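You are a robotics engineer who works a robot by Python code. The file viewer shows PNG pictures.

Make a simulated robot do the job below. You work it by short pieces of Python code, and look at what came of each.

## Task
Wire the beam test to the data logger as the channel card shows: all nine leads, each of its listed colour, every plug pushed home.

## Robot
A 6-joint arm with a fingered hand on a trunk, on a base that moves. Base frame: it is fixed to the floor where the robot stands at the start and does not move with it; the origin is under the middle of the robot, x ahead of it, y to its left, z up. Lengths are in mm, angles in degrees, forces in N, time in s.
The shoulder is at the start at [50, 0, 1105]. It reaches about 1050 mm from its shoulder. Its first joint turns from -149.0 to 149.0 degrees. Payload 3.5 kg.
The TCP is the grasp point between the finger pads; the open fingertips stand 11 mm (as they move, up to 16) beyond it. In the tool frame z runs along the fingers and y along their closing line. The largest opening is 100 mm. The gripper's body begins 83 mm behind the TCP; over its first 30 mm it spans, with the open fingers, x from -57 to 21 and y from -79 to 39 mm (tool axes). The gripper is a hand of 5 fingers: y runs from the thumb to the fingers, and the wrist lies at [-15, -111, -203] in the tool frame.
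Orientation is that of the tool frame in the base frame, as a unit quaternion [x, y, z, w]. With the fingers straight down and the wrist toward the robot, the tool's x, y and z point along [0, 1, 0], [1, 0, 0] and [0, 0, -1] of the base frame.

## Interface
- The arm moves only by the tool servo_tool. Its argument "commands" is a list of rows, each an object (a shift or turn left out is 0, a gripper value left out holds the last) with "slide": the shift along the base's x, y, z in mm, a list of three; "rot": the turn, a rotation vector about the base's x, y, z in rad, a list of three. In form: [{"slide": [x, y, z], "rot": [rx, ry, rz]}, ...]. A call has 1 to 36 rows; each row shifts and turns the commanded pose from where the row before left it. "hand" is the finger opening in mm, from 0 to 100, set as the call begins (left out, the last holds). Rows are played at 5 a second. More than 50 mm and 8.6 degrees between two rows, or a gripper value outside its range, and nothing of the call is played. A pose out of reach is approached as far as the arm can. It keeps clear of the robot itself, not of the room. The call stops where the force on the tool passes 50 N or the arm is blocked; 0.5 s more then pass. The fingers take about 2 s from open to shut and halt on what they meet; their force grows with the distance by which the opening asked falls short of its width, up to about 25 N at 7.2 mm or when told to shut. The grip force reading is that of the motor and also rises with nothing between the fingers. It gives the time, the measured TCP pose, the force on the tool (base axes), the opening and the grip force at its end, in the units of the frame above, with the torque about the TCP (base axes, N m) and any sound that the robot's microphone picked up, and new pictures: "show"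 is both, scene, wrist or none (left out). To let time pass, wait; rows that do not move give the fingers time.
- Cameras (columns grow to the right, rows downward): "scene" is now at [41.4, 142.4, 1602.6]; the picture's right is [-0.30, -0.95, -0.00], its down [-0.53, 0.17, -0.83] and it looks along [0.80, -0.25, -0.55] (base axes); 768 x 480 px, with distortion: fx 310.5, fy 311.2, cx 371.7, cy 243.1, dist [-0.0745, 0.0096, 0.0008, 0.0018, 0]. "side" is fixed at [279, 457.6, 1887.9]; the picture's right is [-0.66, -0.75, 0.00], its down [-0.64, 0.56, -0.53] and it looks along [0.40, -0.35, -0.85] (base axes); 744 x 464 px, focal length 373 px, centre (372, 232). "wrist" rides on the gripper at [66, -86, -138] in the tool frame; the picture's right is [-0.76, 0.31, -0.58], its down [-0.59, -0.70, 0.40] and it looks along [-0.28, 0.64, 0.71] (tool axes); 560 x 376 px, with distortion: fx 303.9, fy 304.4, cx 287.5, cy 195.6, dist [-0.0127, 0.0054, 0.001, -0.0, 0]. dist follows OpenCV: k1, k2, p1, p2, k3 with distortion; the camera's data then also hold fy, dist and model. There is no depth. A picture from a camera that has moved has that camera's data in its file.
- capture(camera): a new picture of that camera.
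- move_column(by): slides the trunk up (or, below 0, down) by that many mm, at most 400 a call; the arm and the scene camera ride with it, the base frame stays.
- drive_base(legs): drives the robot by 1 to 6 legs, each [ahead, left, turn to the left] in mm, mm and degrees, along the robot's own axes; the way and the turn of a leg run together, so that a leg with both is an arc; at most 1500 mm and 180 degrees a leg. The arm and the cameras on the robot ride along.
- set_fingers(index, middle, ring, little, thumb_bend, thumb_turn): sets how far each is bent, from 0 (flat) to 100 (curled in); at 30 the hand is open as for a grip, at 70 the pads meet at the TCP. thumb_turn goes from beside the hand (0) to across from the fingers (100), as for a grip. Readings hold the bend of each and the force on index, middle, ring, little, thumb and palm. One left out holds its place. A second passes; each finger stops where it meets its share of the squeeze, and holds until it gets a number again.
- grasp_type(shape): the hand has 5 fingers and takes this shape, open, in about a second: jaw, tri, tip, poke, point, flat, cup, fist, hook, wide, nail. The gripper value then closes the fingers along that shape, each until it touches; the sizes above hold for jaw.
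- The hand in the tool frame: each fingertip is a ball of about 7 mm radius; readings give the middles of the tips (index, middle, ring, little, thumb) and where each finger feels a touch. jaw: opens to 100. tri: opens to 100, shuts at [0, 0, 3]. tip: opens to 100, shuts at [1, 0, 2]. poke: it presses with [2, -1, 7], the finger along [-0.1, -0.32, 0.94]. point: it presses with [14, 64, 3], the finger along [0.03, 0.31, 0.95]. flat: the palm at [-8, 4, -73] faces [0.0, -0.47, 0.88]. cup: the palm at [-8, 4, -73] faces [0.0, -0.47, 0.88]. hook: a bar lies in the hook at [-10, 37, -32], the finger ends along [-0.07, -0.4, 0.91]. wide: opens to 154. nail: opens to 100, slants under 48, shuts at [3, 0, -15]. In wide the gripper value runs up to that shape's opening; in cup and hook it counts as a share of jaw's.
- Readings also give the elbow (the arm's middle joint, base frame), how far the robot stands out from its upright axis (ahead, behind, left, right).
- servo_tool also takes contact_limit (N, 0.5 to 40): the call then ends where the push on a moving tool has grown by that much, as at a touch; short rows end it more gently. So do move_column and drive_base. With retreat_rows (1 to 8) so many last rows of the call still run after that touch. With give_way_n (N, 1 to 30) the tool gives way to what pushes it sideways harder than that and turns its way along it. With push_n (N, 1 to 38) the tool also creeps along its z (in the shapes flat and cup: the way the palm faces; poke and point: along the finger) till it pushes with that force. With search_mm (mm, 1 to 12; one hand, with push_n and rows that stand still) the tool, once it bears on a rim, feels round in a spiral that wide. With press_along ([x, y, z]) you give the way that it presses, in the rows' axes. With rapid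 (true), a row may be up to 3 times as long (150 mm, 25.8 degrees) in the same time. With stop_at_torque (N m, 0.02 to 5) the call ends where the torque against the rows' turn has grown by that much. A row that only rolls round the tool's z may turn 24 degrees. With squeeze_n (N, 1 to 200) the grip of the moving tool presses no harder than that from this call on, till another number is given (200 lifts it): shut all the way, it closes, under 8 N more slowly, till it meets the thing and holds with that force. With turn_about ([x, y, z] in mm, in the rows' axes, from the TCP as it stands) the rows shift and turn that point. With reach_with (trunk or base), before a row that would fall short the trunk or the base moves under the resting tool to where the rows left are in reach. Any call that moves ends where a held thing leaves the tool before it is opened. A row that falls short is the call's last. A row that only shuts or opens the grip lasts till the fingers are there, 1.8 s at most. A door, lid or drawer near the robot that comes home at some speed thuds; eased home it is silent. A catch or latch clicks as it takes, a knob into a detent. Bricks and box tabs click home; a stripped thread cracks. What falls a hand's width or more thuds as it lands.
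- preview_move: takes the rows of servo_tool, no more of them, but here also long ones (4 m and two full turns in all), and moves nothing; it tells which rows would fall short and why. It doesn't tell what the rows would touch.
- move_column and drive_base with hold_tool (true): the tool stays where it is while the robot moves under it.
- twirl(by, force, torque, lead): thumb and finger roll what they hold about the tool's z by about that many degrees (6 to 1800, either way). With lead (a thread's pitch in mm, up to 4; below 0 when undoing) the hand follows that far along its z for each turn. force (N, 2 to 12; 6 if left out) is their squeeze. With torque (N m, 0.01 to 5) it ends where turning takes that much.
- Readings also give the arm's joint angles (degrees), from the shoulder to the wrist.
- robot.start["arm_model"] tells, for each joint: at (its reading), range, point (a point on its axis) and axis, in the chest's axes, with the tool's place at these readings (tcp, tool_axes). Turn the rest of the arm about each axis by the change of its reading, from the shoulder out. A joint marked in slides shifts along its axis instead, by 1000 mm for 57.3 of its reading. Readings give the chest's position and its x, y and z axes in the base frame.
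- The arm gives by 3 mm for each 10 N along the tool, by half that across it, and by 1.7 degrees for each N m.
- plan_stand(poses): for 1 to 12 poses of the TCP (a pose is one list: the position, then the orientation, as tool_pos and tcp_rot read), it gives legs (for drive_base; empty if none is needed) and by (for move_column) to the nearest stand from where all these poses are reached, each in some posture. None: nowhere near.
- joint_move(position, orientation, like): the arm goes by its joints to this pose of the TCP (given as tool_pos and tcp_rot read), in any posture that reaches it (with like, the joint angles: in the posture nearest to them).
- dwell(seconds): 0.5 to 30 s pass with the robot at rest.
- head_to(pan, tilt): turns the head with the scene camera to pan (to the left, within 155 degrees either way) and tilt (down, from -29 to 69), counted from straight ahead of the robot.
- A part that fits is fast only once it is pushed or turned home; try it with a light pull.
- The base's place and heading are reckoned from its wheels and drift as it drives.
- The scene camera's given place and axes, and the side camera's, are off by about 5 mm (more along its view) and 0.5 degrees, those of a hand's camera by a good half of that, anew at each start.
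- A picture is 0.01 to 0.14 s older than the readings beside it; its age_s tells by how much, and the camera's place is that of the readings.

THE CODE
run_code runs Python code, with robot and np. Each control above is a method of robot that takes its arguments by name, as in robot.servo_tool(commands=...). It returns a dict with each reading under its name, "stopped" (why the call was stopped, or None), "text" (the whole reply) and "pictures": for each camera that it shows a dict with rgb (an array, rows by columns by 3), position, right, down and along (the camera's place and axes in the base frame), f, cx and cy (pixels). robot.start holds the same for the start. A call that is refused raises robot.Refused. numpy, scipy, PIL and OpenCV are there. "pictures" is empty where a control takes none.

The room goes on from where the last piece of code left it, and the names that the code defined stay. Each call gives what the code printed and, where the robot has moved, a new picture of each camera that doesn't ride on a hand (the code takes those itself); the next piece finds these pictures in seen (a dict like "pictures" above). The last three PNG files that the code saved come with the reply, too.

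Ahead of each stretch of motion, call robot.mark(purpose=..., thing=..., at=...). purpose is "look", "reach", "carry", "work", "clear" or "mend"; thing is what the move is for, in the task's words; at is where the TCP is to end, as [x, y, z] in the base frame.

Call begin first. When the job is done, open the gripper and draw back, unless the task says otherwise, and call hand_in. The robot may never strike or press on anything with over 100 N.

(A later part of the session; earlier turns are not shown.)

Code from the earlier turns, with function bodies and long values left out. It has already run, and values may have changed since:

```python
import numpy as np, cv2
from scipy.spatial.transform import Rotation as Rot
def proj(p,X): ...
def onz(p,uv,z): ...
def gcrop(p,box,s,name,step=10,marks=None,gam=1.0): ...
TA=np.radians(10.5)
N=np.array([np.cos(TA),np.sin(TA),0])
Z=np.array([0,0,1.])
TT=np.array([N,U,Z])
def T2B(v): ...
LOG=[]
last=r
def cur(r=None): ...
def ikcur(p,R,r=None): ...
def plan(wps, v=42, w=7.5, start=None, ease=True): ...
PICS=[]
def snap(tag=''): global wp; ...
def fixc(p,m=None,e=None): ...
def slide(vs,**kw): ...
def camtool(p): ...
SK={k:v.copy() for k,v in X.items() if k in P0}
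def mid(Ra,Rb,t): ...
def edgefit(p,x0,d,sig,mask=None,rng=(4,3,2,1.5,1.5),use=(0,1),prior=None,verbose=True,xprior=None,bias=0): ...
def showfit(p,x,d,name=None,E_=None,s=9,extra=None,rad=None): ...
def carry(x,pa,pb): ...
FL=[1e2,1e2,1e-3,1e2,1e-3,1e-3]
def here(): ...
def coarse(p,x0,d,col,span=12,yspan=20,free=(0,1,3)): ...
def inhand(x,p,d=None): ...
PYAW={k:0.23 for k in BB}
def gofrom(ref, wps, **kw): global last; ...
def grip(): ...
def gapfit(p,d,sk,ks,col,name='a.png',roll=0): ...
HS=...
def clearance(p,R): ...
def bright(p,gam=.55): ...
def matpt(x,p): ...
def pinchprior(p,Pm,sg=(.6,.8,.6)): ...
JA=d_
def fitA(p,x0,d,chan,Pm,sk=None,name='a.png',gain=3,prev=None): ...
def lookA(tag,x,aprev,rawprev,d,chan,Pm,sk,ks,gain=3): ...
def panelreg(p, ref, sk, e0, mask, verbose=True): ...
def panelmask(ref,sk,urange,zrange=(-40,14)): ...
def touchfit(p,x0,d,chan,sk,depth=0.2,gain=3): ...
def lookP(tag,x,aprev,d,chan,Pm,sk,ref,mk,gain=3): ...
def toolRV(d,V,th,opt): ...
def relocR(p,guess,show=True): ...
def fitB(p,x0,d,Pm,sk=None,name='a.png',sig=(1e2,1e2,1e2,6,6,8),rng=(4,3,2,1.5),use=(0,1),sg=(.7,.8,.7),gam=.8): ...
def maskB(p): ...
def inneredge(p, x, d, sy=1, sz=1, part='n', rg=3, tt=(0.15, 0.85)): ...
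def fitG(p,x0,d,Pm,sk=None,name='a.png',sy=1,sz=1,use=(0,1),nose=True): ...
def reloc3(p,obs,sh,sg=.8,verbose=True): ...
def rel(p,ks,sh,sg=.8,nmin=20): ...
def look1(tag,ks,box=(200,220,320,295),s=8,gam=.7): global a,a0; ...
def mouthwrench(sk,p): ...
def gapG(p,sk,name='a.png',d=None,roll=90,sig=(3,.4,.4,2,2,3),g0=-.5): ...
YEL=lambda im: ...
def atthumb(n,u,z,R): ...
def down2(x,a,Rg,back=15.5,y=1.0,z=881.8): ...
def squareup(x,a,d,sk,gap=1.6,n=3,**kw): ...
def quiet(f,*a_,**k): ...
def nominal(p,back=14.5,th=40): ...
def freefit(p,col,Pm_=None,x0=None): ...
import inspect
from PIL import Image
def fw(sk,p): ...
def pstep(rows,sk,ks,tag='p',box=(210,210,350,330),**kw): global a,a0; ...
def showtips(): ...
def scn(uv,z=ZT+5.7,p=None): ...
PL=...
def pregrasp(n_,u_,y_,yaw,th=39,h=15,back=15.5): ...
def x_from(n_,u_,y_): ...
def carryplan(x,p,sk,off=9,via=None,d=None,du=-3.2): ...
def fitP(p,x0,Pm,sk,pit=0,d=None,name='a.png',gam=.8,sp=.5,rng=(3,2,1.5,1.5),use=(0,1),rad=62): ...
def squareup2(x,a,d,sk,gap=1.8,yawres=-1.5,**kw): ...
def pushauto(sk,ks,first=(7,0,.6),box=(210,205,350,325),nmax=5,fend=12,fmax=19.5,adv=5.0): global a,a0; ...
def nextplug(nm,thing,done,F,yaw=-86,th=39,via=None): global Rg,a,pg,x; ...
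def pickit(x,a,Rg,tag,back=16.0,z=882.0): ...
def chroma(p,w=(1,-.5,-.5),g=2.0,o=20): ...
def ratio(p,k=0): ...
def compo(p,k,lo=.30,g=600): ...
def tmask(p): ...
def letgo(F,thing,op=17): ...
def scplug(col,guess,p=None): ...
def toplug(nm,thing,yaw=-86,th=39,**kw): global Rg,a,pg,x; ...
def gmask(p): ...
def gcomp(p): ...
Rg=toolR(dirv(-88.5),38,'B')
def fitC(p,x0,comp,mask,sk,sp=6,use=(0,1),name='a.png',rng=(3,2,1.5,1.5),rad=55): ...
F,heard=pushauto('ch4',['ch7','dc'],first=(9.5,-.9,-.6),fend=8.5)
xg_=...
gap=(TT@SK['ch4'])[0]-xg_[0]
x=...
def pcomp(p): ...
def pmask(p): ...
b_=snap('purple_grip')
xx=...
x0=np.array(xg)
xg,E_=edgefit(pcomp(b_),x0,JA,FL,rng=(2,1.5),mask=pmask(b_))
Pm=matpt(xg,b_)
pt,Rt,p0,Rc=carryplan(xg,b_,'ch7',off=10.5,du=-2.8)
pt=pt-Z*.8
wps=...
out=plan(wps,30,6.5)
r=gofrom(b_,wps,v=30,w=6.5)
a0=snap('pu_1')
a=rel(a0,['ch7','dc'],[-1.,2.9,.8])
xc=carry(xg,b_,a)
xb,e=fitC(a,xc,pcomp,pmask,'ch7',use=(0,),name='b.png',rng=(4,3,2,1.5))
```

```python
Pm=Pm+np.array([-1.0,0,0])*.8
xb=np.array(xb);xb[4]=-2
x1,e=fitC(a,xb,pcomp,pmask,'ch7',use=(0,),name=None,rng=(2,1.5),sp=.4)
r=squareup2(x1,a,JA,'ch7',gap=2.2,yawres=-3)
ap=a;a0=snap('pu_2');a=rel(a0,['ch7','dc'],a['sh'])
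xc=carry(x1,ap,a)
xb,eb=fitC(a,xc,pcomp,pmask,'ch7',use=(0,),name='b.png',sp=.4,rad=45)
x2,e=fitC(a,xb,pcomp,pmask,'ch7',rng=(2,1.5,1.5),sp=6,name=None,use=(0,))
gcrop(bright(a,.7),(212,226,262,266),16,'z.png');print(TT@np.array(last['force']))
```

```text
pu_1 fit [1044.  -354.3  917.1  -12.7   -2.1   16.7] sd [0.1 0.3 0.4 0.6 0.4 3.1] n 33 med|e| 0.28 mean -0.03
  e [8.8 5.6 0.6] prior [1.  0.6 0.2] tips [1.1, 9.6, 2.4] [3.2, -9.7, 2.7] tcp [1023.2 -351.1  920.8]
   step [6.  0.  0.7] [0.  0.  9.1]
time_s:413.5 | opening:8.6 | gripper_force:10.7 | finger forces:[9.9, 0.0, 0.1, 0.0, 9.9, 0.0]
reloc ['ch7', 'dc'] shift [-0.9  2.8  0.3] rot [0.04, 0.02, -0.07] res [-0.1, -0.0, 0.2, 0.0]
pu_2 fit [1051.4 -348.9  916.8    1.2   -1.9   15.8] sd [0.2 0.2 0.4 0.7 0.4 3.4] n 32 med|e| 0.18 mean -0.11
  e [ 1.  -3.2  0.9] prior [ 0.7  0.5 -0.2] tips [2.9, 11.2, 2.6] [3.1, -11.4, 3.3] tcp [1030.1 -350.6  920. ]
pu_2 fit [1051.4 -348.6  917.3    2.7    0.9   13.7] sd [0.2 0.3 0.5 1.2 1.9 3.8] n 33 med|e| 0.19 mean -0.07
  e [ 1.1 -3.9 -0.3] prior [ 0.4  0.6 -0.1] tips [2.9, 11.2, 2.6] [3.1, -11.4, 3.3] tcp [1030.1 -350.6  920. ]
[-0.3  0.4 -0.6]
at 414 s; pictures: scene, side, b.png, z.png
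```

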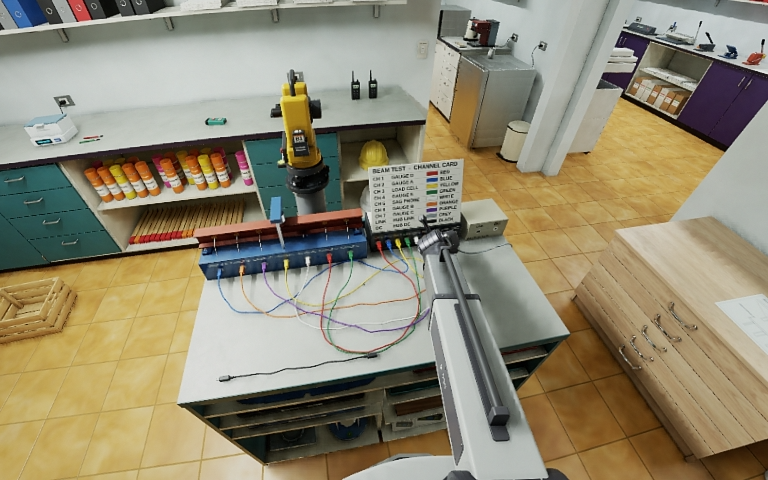

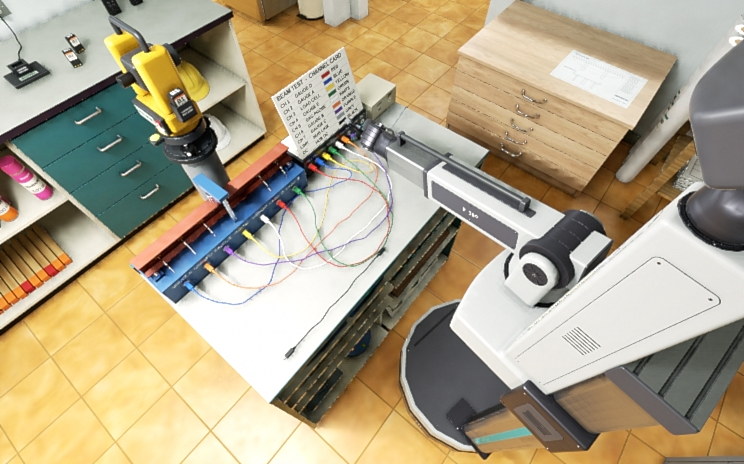

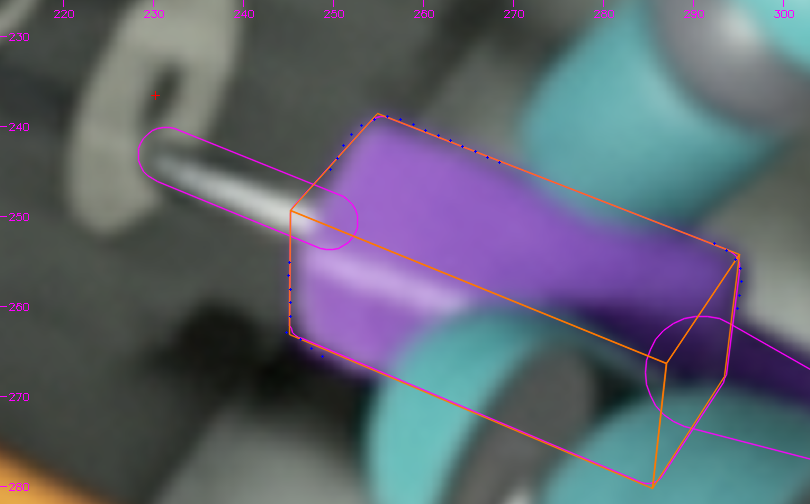

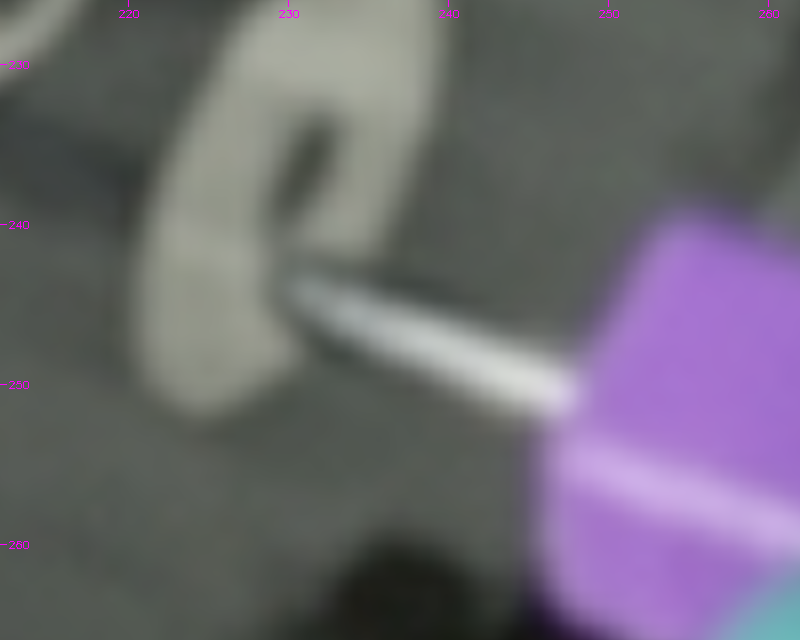

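```python
r=slide([[-.4,-1.7,.4],[0,-1.4,.4]])
ap=a;a0=snap('pu_3');a=rel(a0,['ch7','dc'],a['sh'])
xc=carry(xb,ap,a)
xb,eb=fitP(a,xc,Pm,'ch7',pit=-1.5,use=(0,),name='b.png',rad=45)
x2,e=fitC(a,xb,pcomp,pmask,'ch7',rng=(2,1.5,1.5),sp=.4,name=None,use=(0,))
gcrop(bright(a,.7),(212,226,262,266),16,'z.png');print(TT@np.array(last['force']))
```

```text
time_s:414.4 | opening:8.6 | gripper_force:11.1 | finger forces:[9.9, 0.1, 0.0, 0.1, 9.9, 0.1]
   table [1031.  -356.7  921.4] F [0.4 0.2 0.1] M [-0.01, 0.002, 0.04]
reloc ['ch7', 'dc'] shift [-0.   3.4  0.8] rot [0.05, -0.04, -0.05] res [-0.2, -0.1, 0.2, 0.1]
pu_3 fit [1050.  -352.   918.5    2.8   -1.4    9.3] sd [0.1 0.2 0.3 0.6 0.5 2.8] n 34 med|e| 0.18 mean -0.09
  e [ 2.5 -0.6 -1. ] prior [ 0.1  0.3 -0.2] tips [2.9, 11.2, 2.6] [3.1, -11.4, 3.3] tcp [1029.2 -353.9  922.1]
pu_3 fit [1050.4 -352.1  919.     1.4   -1.2   14.2] sd [0.2 0.2 0.4 0.7 0.4 3.3] n 32 med|e| 0.21 mean -0.14
  e [ 2.  -0.  -1.5] prior [ 0.6  0.4 -0.2] tips [2.9, 11.2, 2.6] [3.1, -11.4, 3.3] tcp [1029.2 -353.9  922.1]
[0.4 0.2 0.1]
at 414 s; pictures: scene, side, b.png, z.png
```

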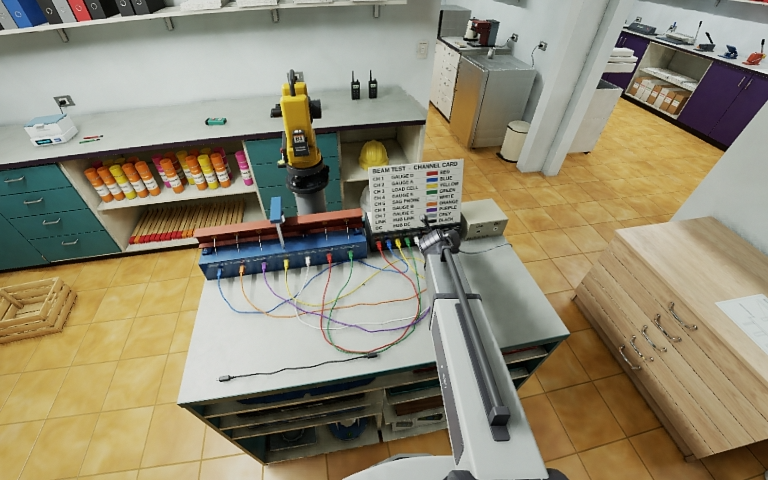

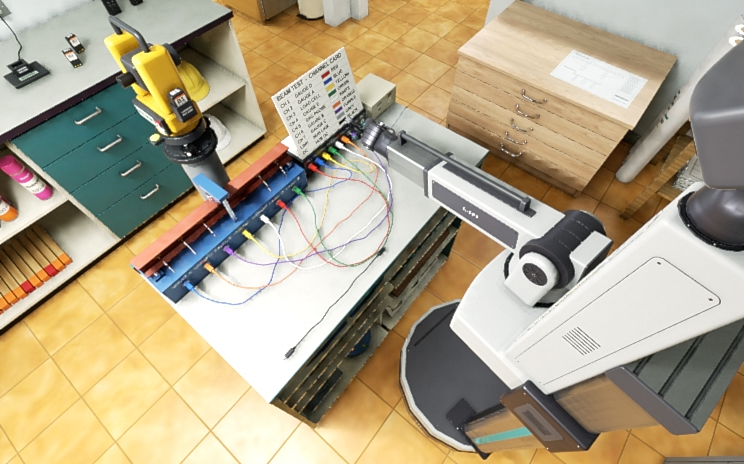

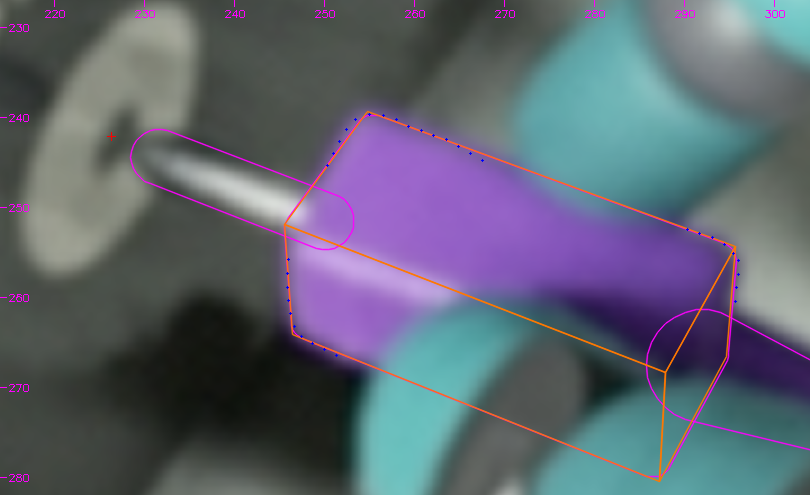

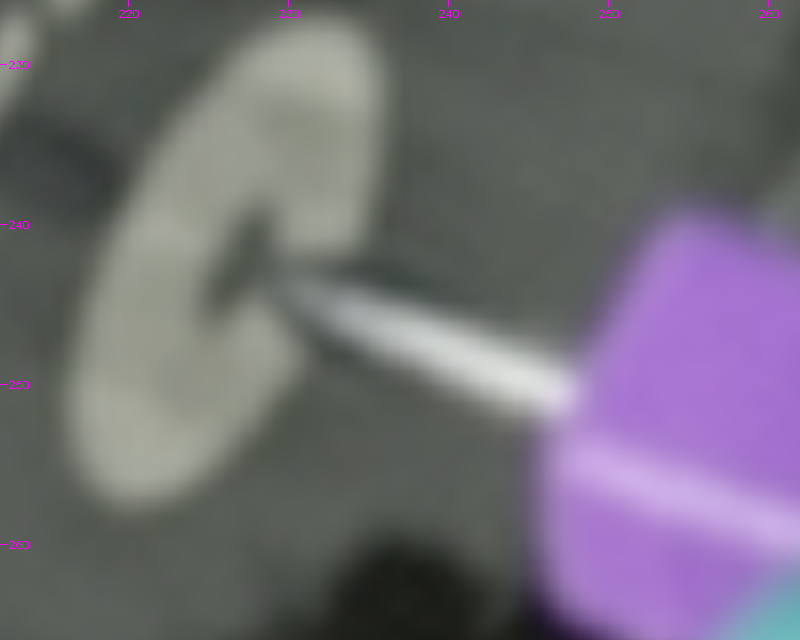

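```python
r=slide([[.6,-.4,-.7],[2,0,0],[2,0,0],[2,0,0]],contact_limit=2.5)
ap=a;a0=snap('pu_4');a=rel(a0,['ch7','dc'],a['sh'])
x3,e=fitP(a,carry(xb,ap,a),Pm,'ch7',rad=45,use=(0,),sp=1.5,pit=-1.5);mouthwrench('ch7',a);
```

```text
time_s:415.6 | opening:8.7 | gripper_force:10.9 | finger forces:[10.2, 0.1, 0.0, 0.0, 9.5, 0.1]
   table [1036.6 -358.6  920.1] F [-0.8 -0.4  0.9] M [-0.004, 0.031, -0.01]
reloc ['ch7', 'dc'] shift [-1.   2.8  0.9] rot [0.01, 0.04, -0.13] res [-0.1, -0.1, 0.2, 0.1]
pu_4 fit [1055.6 -353.   916.2    3.3   -2.2    5.4] sd [0.1 0.2 0.4 0.8 1.1 2.7] n 34 med|e| 0.12 mean -0.02
  e [-3.1  0.4  1.6] prior [-0.5  0.5 -0.1] tips [2.9, 11.2, 2.6] [3.1, -11.4, 3.3] tcp [1035.2 -354.7  920.5]
   F [-0.8 -0.4  0.9] r [31.8  2.9 -3.3] couple [-6. 57. -1.] tips [2.9, 11.2, 2.6] [3.1, -11.4, 3.3] 10.2 9.5 [[2.8, 7.5, 3.4], None, None, None, [3.1, -6.4, 2.6]]
at 416 s; pictures: scene, side, a.png
```

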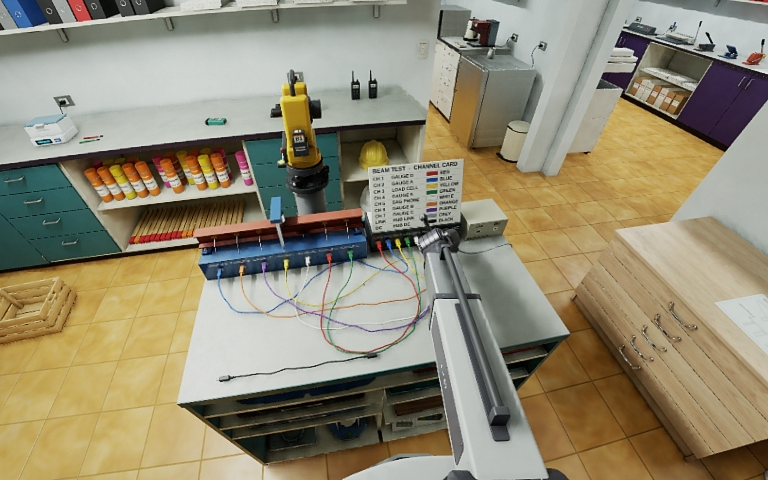

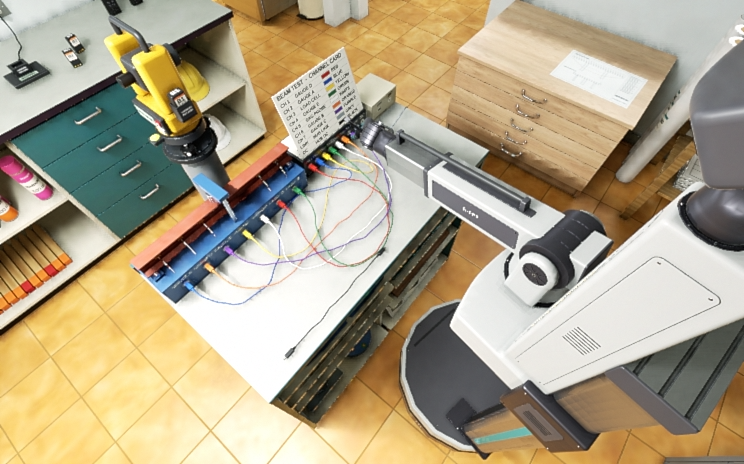

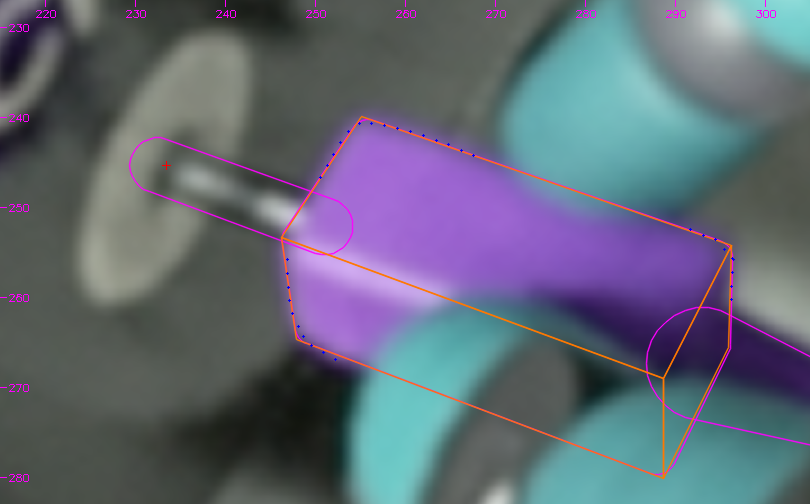

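```python
robot.mark(purpose='work',thing='push purple plug home in CH7',at=[float(v) for v in cur()[0]+T2B([12,2,0])])
F,heard=pushauto('ch7',['dc'],first=(9.5,2.5,1.0),fend=8.5)
xg_=gapfit(bright(a,.8),JA,'ch7',None,None,name=None,roll=5)
```

```text
time_s:416.7 | opening:5.0 | gripper_force:24.7 | finger forces:[22.2, 0.0, 0.0, 0.0, 20.8, 0.0]
   table [1043.1 -356.   922.5] F [-6.9 -2.4 -0.7] M [0.037, 0.034, -0.01]
reloc ['dc'] shift [-0.6  3.   0.8] rot [0.01, -0.01, 0.02] res [-0.0, 0.0]
   F [-6.9 -2.4 -0.7] r [25.2  1.  -5.1] couple [ 50. -19.  43.] tips [1.0, 9.7, 1.7] [2.0, -9.8, 2.8] 22.2 20.8 [[2.1, 6.1, 2.7], None, None, None, [2.2, -4.6, 1.4]]
   tcp [1041.7 -352.9  922.3]
time_s:417.6 | opening:3.7 | gripper_force:25.6 | finger forces:[22.9, 0.0, 0.1, 0.0, 25.2, 0.0]
   table [1047.2 -356.3  923.5] F [-14.5   1.6   1.1] M [0.002, 0.01, -0.08]
reloc ['dc'] shift [-1.1  3.1  0.5] rot [0.01, 0.03, -0.02] res [0.0, 0.0]
   F [-14.5   1.6   1.1] r [22.5  1.5 -6. ] couple [  -9.  -52. -136.] tips [1.0, 9.7, 1.7] [-0.9, -9.7, 1.8] 22.9 25.2 [[1.1, 5.9, 2.8], None, None, None, [-1.4, -5.8, 2.2]]
   tcp [1044.4 -353.3  923.1]
time_s:418.6 | opening:4.0 | gripper_force:24.9 | finger forces:[25.4, 0.0, 0.0, 0.0, 25.1, 0.0]
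   table [1048.3 -355.6  921.7] F [-17.1  -1.    2.5] M [-0.009, 0.063, -0.13]
reloc ['dc'] shift [-1.7  2.5  0.9] rot [-0.04, 0.01, -0.03] res [0.0, -0.0]
   F [-17.1  -1.    2.5] r [20.1  0.2 -5.8] couple [  -3.   14. -114.] tips [1.0, 9.7, 1.7] [-0.9, -9.7, 1.8] 25.4 25.1 [[1.2, 6.7, 2.9], None, None, None, [-0.7, -4.8, 2.4]]
   tcp [1046.8 -352.1  923. ]
time_s:419.5 | opening:4.3 | gripper_force:24.9 | finger forces:[27.3, 0.0, 0.0, 0.0, 23.3, 0.1] | heard:snap
   table [1053.2 -355.   921.8] F [-11.2  -4.3   1.1] M [-0.005, -0.029, -0.16]
reloc ['dc'] shift [-1.6  2.4  1.1] rot [-0.01, -0.01, 0.0] res [-0.0, -0.0]
   F [-11.2  -4.3   1.1] r [15.3 -0.4 -5.2] couple [ 18. -71. -90.] tips [1.9, 11.1, 2.8] [-2.3, -10.0, 1.8] 27.3 23.3 [[1.1, 7.4, 3.3], None, None, None, [-2.7, -4.3, 1.5]]
   tcp [1051.6 -351.5  922.4]
p fit [1066.6 -352.5  917.1   -1.5   -0.3    4.9] sd [0.2 0.3 0.2 1.4 1.3 3.5] n 20 med|e| 0.17 mean 0.12
   gap ch7 0.4 side -0.7
at 420 s; pictures: scene, side, z.png
```

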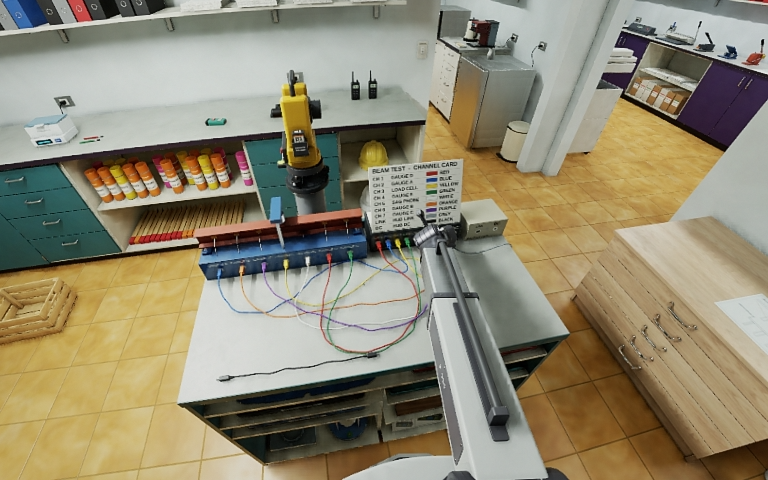

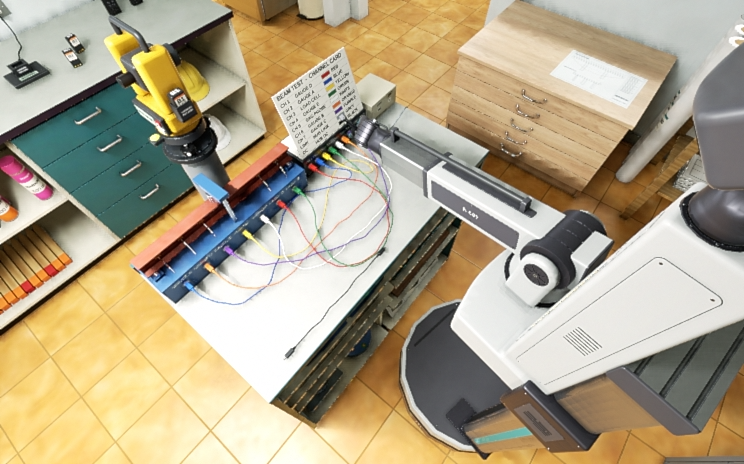

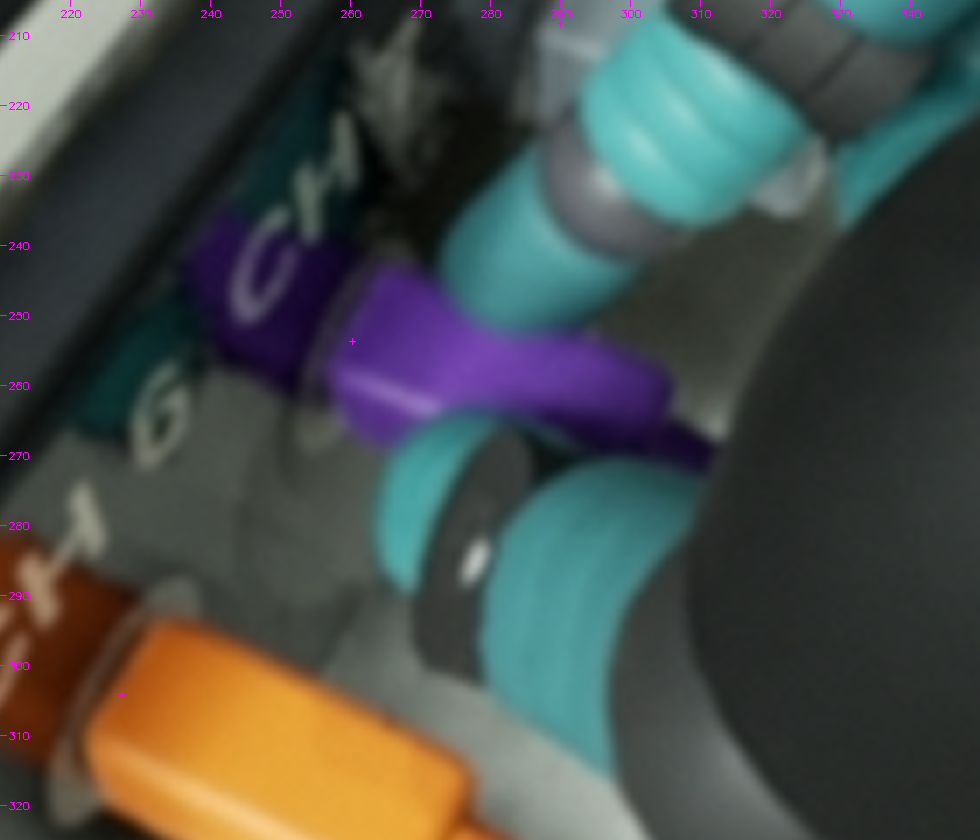

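```python
L_=[(i,p['tag'],round(p['r']['time_s'],1),np.round(TT@camtool(p)[0])) for i,p in enumerate(PICS) if 262<p['r']['time_s']<286];print(L_)
ims=[cv2.resize(bright(PICS[i],.75)['rgb'],(840,564),interpolation=cv2.INTER_CUBIC) for i,_,_,_ in L_]
for k in range(0,min(len(ims),6),2):
    Image.fromarray(np.vstack(ims[k:k+2])).save(f'g{k}.png')
```

```text
[(129, 'gr1', 265.1, array([ 999., -453.,  976.])), (130, 'yr1', 269.5, array([ 949., -588.,  901.])), (131, 'yr2', 272.4, array([ 922., -595.,  897.])), (132, 'yr3', 272.4, array([ 922., -595.,  897.])), (133, 'yr4', 277.5, array([ 991., -627.,  893.])), (134, 'yr5', 280.3, array([ 955., -589.,  896.])), (135, 'yr6', 282.8, array([ 958., -594.,  882.])), (136, 'yr7', 284.7, array([ 958., -594.,  882.]))]
at 420 s; pictures: g0.png, g2.png, g4.png
```

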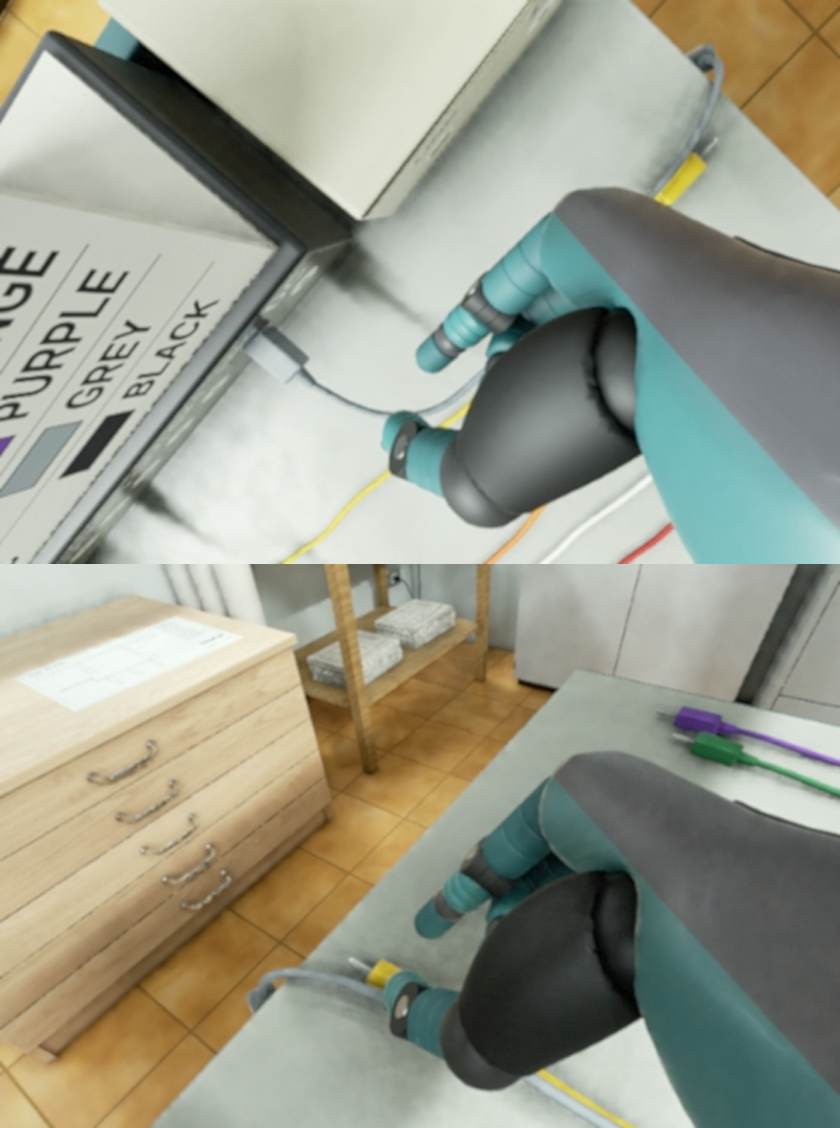

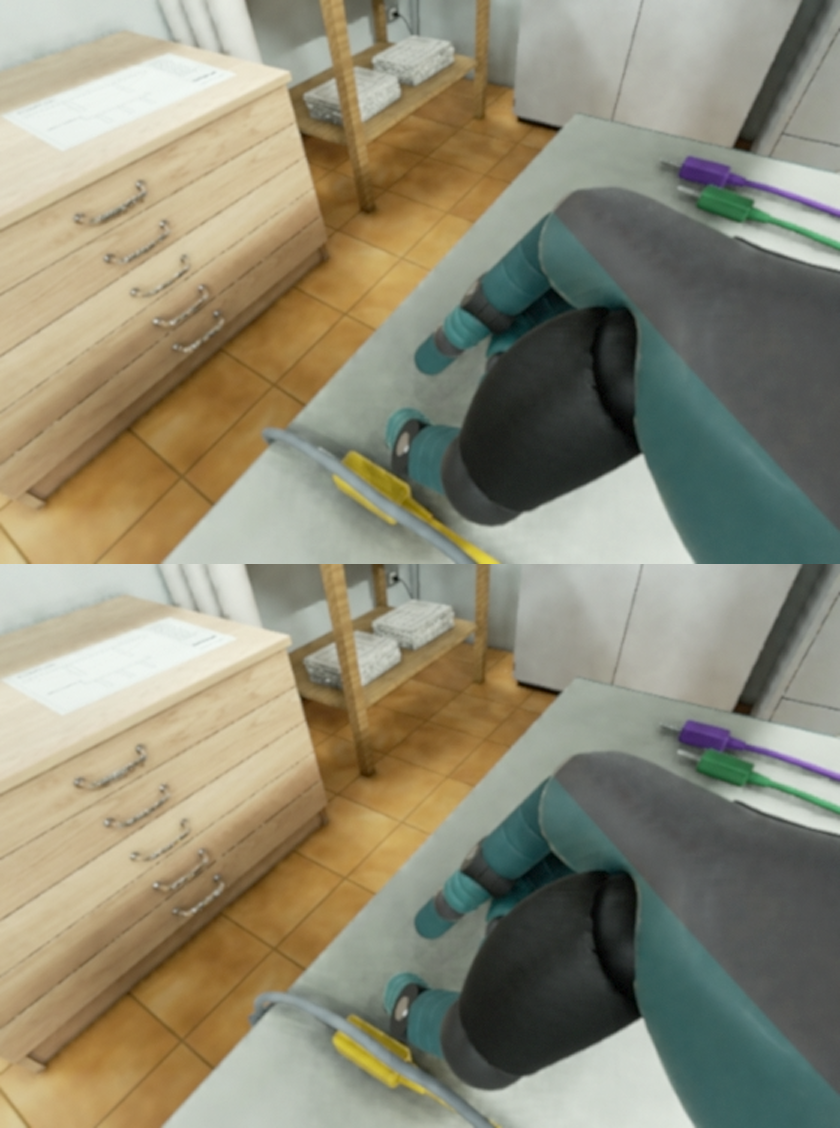

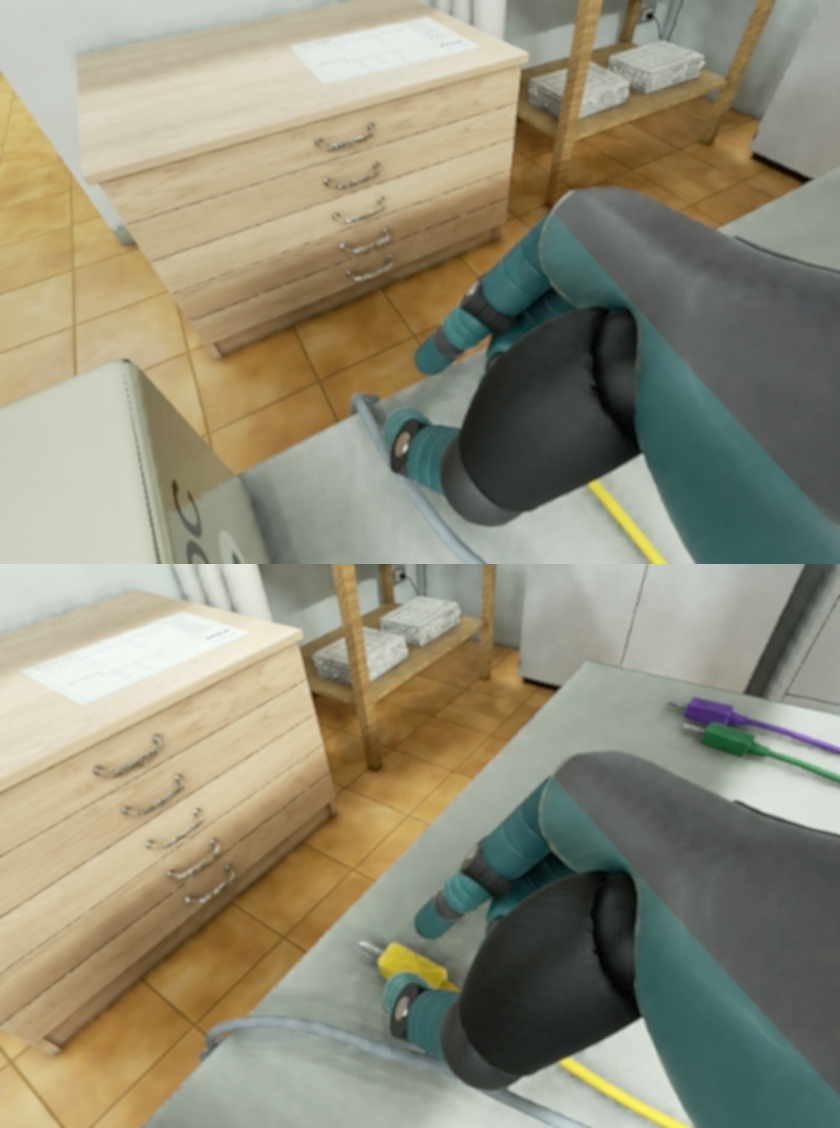

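```python
sc=seen['scene'];sd=seen['side']
for uv in ((574,296),(688,458)): print('chest foot',TT@onz(sc,uv,0))
for uv in ((447,119),(578,197)): print('chest foot side',TT@onz(sd,uv,0))
print('robot',last['robot x, y, heading'],TT@np.r_[last['robot x, y, heading'][:2],0],np.degrees(TA))
# arch pictures
cands=[i for i,p in enumerate(PICS) if p['tag'] in('yr5','yr7','or_pre','or_grip','white_pre','y_now','or_1','pu_1','rd_1','gr_done','red_pre')]
X_=T2B([1000,-662,865]);ims=[]
for i in cands:
    p=PICS[i];q=fixc(p);uv=proj(q,X_)[0];d=(X_-q['position'])@q['along']
    if d>0 and 10<uv[0]<550 and 10<uv[1]<366:
        rad=max(14,int(45*304/d));im=gcrop(bright(p,.75),(uv[0]-rad,uv[1]-rad,uv[0]+rad,uv[1]+rad),200/rad,None,marks=[uv]);im=cv2.resize(im,(400,400));cv2.putText(im,f"{i} {p['tag']}",(5,390),0,.6,(255,0,0),2);ims.append(im);print(i,p['tag'],TT@q['position'])
while len(ims)%3: ims.append(ims[-1]*0)
Image.fromarray(np.vstack([np.hstack(ims[i:i+3]) for i in range(0,len(ims),3)])).save('z.png')
```

```text
chest foot [ 1216.8 -1538.6     0. ]
chest foot [  243.  -1514.9     0. ]
chest foot side [ 1266.  -1639.1     0. ]
chest foot side [  227.3 -1542.7     0. ]
robot [261.0, -91.9, -0.0] [ 239.9 -137.9    0. ] 10.5
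134 yr5 [1024.6 -532.2 1044.3]
136 yr7 [1027.5 -536.9 1030.8]
149 y_now [1023.3 -134.5 1072.7]
171 or_1 [ 993.5 -231.3 1068.6]
187 rd_1 [ 995.3  -63.8 1071.7]
204 gr_done [ 998.5 -166.1 1090.8]
207 pu_1 [ 993.4 -269.5 1069.8]
at 420 s; pictures: z.png
```

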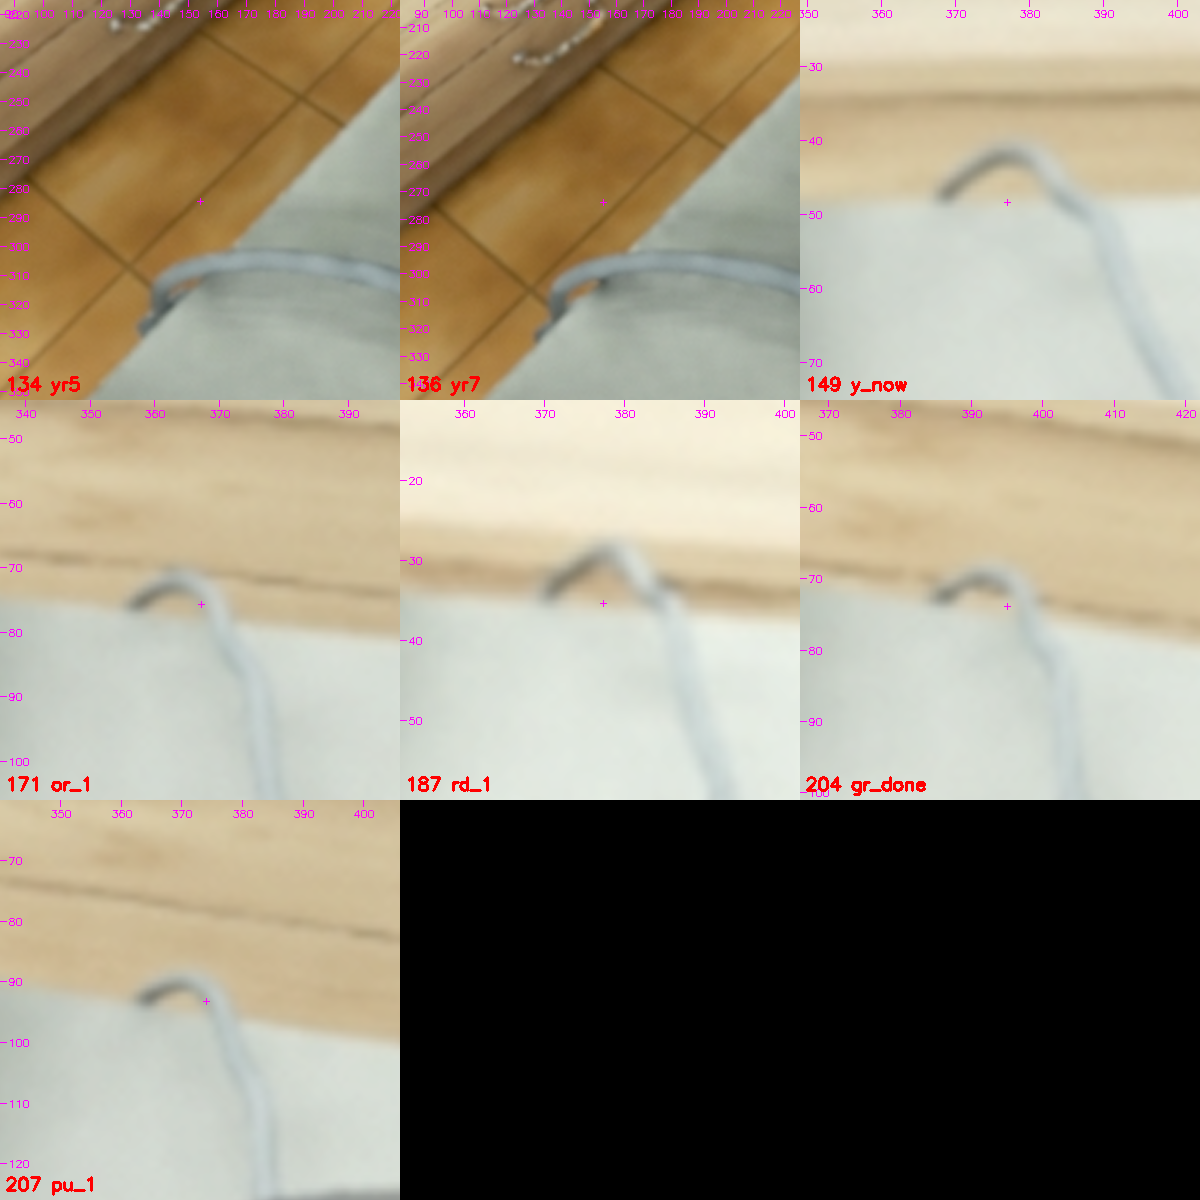

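```python
for r in LOG:
    if 205<r['time_s']<266:
        R_=Rot.from_quat(r['tcp_rot']).as_matrix();print(round(r['time_s'],1),np.round(TT@np.array(r['tool_pos']),1),'F',np.round(TT@np.array(r['force']),1),'z',np.round(TT@R_[:,2],2).tolist(),'y',np.round(TT@R_[:,1],2).tolist(),r['fingertips'][0],r['fingertips'][4],r['finger forces'][0],r['finger forces'][4])
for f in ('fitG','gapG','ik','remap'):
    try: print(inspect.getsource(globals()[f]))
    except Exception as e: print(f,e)
print(HS)
```

```text
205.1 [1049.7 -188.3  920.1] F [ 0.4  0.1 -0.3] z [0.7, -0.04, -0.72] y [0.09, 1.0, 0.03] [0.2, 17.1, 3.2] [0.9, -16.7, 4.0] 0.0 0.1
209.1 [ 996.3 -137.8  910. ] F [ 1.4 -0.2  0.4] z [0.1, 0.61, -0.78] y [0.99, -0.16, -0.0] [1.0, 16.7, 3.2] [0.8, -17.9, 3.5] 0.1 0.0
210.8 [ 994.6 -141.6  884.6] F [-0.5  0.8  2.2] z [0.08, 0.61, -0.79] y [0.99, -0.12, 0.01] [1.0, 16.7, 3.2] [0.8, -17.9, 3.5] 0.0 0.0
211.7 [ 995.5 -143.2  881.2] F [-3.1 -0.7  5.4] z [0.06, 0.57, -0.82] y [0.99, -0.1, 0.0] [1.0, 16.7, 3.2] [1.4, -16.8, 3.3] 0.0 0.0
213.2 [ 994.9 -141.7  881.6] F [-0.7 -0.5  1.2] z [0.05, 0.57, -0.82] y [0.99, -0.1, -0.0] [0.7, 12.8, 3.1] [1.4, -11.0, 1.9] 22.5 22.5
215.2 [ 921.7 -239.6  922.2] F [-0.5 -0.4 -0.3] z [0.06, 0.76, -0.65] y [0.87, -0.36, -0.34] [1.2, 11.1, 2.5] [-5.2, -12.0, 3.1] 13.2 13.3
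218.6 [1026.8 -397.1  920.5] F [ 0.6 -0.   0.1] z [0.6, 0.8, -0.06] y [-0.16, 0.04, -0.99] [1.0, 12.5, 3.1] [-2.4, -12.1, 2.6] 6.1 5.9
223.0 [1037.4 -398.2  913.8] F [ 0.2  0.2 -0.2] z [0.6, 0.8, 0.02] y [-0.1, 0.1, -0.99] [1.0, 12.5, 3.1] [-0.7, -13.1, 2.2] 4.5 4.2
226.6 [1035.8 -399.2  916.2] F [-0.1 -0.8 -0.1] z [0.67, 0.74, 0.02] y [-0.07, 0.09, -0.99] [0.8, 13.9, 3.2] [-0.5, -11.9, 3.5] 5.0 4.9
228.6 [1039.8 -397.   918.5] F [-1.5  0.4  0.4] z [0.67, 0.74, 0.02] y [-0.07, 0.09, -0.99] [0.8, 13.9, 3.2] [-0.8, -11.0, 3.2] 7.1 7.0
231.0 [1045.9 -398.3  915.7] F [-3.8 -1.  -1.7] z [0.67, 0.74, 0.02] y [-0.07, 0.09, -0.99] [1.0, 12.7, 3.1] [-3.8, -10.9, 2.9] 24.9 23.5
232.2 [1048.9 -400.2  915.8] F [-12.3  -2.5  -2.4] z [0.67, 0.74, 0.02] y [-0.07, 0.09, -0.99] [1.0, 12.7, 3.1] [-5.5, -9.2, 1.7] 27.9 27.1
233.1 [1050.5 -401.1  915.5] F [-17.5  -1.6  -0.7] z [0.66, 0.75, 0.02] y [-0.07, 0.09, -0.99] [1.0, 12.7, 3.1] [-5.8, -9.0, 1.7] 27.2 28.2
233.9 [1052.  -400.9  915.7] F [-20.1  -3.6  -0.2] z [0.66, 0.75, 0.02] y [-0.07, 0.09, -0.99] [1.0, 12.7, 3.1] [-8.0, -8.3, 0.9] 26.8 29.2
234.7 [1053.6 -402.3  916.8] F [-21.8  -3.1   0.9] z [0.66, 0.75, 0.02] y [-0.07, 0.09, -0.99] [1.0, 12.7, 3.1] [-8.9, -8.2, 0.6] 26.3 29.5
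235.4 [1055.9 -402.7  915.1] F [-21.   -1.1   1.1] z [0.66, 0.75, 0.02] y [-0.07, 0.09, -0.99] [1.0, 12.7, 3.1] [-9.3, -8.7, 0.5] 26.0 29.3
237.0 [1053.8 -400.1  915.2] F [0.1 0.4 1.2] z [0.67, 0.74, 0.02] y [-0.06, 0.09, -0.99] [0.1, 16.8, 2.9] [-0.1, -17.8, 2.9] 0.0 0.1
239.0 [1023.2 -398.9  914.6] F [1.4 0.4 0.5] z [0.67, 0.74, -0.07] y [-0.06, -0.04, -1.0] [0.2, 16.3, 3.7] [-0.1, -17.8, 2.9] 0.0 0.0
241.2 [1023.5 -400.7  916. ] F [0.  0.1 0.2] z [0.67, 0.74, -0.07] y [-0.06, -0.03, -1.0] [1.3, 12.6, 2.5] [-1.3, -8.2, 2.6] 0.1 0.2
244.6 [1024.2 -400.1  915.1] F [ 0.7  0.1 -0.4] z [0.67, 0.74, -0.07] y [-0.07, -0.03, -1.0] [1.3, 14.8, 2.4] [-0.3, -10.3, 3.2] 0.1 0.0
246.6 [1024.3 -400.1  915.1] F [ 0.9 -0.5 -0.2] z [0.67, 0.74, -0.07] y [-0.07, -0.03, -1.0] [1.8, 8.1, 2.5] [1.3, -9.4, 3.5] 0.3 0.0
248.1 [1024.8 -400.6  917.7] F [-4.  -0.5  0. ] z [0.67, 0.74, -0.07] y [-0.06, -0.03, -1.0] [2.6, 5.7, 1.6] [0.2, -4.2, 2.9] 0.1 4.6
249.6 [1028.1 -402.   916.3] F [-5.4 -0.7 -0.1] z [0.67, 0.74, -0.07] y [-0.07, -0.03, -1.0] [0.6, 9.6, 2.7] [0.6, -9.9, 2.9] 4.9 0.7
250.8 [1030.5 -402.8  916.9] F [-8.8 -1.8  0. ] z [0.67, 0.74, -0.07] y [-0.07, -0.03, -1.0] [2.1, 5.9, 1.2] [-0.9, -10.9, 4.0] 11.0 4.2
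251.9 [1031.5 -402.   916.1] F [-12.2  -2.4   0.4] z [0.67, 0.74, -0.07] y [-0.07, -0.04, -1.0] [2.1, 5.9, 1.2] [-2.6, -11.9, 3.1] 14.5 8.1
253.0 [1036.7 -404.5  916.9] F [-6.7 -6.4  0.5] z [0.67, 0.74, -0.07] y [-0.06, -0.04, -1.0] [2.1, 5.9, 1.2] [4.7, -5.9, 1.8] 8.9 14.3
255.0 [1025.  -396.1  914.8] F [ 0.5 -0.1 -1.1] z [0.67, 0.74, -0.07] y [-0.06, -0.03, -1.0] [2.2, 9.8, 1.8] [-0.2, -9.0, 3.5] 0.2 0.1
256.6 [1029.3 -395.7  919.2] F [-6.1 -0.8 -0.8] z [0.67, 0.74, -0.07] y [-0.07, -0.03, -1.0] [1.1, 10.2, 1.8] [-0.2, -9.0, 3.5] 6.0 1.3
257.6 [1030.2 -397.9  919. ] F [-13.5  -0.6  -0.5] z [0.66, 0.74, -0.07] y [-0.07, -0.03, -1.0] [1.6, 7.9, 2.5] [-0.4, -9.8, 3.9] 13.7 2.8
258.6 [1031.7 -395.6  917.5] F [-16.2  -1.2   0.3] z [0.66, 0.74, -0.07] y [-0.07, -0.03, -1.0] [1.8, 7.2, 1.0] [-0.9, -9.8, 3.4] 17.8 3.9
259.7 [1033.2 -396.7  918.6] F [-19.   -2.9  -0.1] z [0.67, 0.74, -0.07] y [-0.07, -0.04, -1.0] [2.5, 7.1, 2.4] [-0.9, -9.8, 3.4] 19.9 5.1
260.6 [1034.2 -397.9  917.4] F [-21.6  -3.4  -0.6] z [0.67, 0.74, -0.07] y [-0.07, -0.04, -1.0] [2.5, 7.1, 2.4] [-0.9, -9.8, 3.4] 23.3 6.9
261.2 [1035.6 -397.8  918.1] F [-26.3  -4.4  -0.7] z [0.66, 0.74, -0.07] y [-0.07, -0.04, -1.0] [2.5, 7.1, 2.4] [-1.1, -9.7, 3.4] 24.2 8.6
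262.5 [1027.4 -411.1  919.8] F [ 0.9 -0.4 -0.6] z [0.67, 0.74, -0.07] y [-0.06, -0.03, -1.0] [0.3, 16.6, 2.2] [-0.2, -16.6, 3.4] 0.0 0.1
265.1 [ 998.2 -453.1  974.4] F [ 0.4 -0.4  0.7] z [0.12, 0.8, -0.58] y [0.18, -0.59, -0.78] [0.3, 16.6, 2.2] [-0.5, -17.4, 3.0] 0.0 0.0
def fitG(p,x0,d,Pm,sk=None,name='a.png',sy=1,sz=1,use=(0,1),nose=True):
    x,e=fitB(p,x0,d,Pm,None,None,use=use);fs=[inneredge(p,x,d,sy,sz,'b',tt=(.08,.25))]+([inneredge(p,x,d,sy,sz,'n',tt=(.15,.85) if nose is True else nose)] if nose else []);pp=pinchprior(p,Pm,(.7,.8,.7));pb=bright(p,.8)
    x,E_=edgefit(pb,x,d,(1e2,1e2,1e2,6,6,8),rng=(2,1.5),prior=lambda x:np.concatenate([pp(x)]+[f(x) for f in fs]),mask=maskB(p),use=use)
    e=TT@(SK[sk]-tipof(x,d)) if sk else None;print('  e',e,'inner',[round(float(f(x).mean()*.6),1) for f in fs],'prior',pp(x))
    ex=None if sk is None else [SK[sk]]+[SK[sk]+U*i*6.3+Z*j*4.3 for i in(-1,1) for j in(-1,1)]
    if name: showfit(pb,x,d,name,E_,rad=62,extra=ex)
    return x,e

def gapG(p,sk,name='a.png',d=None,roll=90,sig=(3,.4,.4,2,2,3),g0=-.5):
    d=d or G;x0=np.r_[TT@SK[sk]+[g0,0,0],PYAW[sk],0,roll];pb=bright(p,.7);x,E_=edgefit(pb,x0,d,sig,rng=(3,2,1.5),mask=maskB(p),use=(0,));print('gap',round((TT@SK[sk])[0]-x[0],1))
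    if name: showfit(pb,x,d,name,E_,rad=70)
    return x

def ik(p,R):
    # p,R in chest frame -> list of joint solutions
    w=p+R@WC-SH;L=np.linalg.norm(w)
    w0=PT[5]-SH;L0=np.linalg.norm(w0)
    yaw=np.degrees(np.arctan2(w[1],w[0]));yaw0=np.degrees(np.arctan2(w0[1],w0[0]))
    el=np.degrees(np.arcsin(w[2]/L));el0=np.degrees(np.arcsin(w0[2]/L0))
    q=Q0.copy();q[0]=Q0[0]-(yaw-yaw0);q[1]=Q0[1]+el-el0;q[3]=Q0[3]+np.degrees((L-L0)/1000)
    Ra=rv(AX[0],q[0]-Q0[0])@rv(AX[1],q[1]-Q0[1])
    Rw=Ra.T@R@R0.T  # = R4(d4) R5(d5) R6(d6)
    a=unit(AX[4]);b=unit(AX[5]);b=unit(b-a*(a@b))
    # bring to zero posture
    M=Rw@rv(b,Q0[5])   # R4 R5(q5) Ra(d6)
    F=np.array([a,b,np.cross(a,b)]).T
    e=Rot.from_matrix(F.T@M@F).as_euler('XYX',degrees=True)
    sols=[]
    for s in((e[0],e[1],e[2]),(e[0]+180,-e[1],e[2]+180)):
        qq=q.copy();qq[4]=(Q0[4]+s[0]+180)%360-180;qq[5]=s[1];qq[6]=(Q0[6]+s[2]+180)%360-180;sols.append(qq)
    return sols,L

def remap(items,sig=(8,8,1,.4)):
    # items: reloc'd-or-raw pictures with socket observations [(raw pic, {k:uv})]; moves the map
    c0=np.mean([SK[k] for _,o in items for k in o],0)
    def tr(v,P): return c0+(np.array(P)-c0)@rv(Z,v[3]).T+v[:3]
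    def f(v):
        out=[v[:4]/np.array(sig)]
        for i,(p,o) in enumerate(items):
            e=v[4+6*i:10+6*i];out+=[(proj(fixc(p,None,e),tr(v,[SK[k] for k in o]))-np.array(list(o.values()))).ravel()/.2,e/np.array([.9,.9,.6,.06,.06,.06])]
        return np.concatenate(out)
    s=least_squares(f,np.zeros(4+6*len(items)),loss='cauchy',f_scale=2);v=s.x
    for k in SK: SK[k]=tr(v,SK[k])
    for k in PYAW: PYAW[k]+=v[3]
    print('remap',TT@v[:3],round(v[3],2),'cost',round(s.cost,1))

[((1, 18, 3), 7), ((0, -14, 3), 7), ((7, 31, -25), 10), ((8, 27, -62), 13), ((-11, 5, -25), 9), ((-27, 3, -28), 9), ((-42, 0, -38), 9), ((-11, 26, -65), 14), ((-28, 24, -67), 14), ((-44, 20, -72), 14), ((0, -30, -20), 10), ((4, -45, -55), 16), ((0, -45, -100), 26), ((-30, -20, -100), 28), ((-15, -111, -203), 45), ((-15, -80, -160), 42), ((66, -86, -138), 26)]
at 420 s; pictures: none, as the robot has not moved
```

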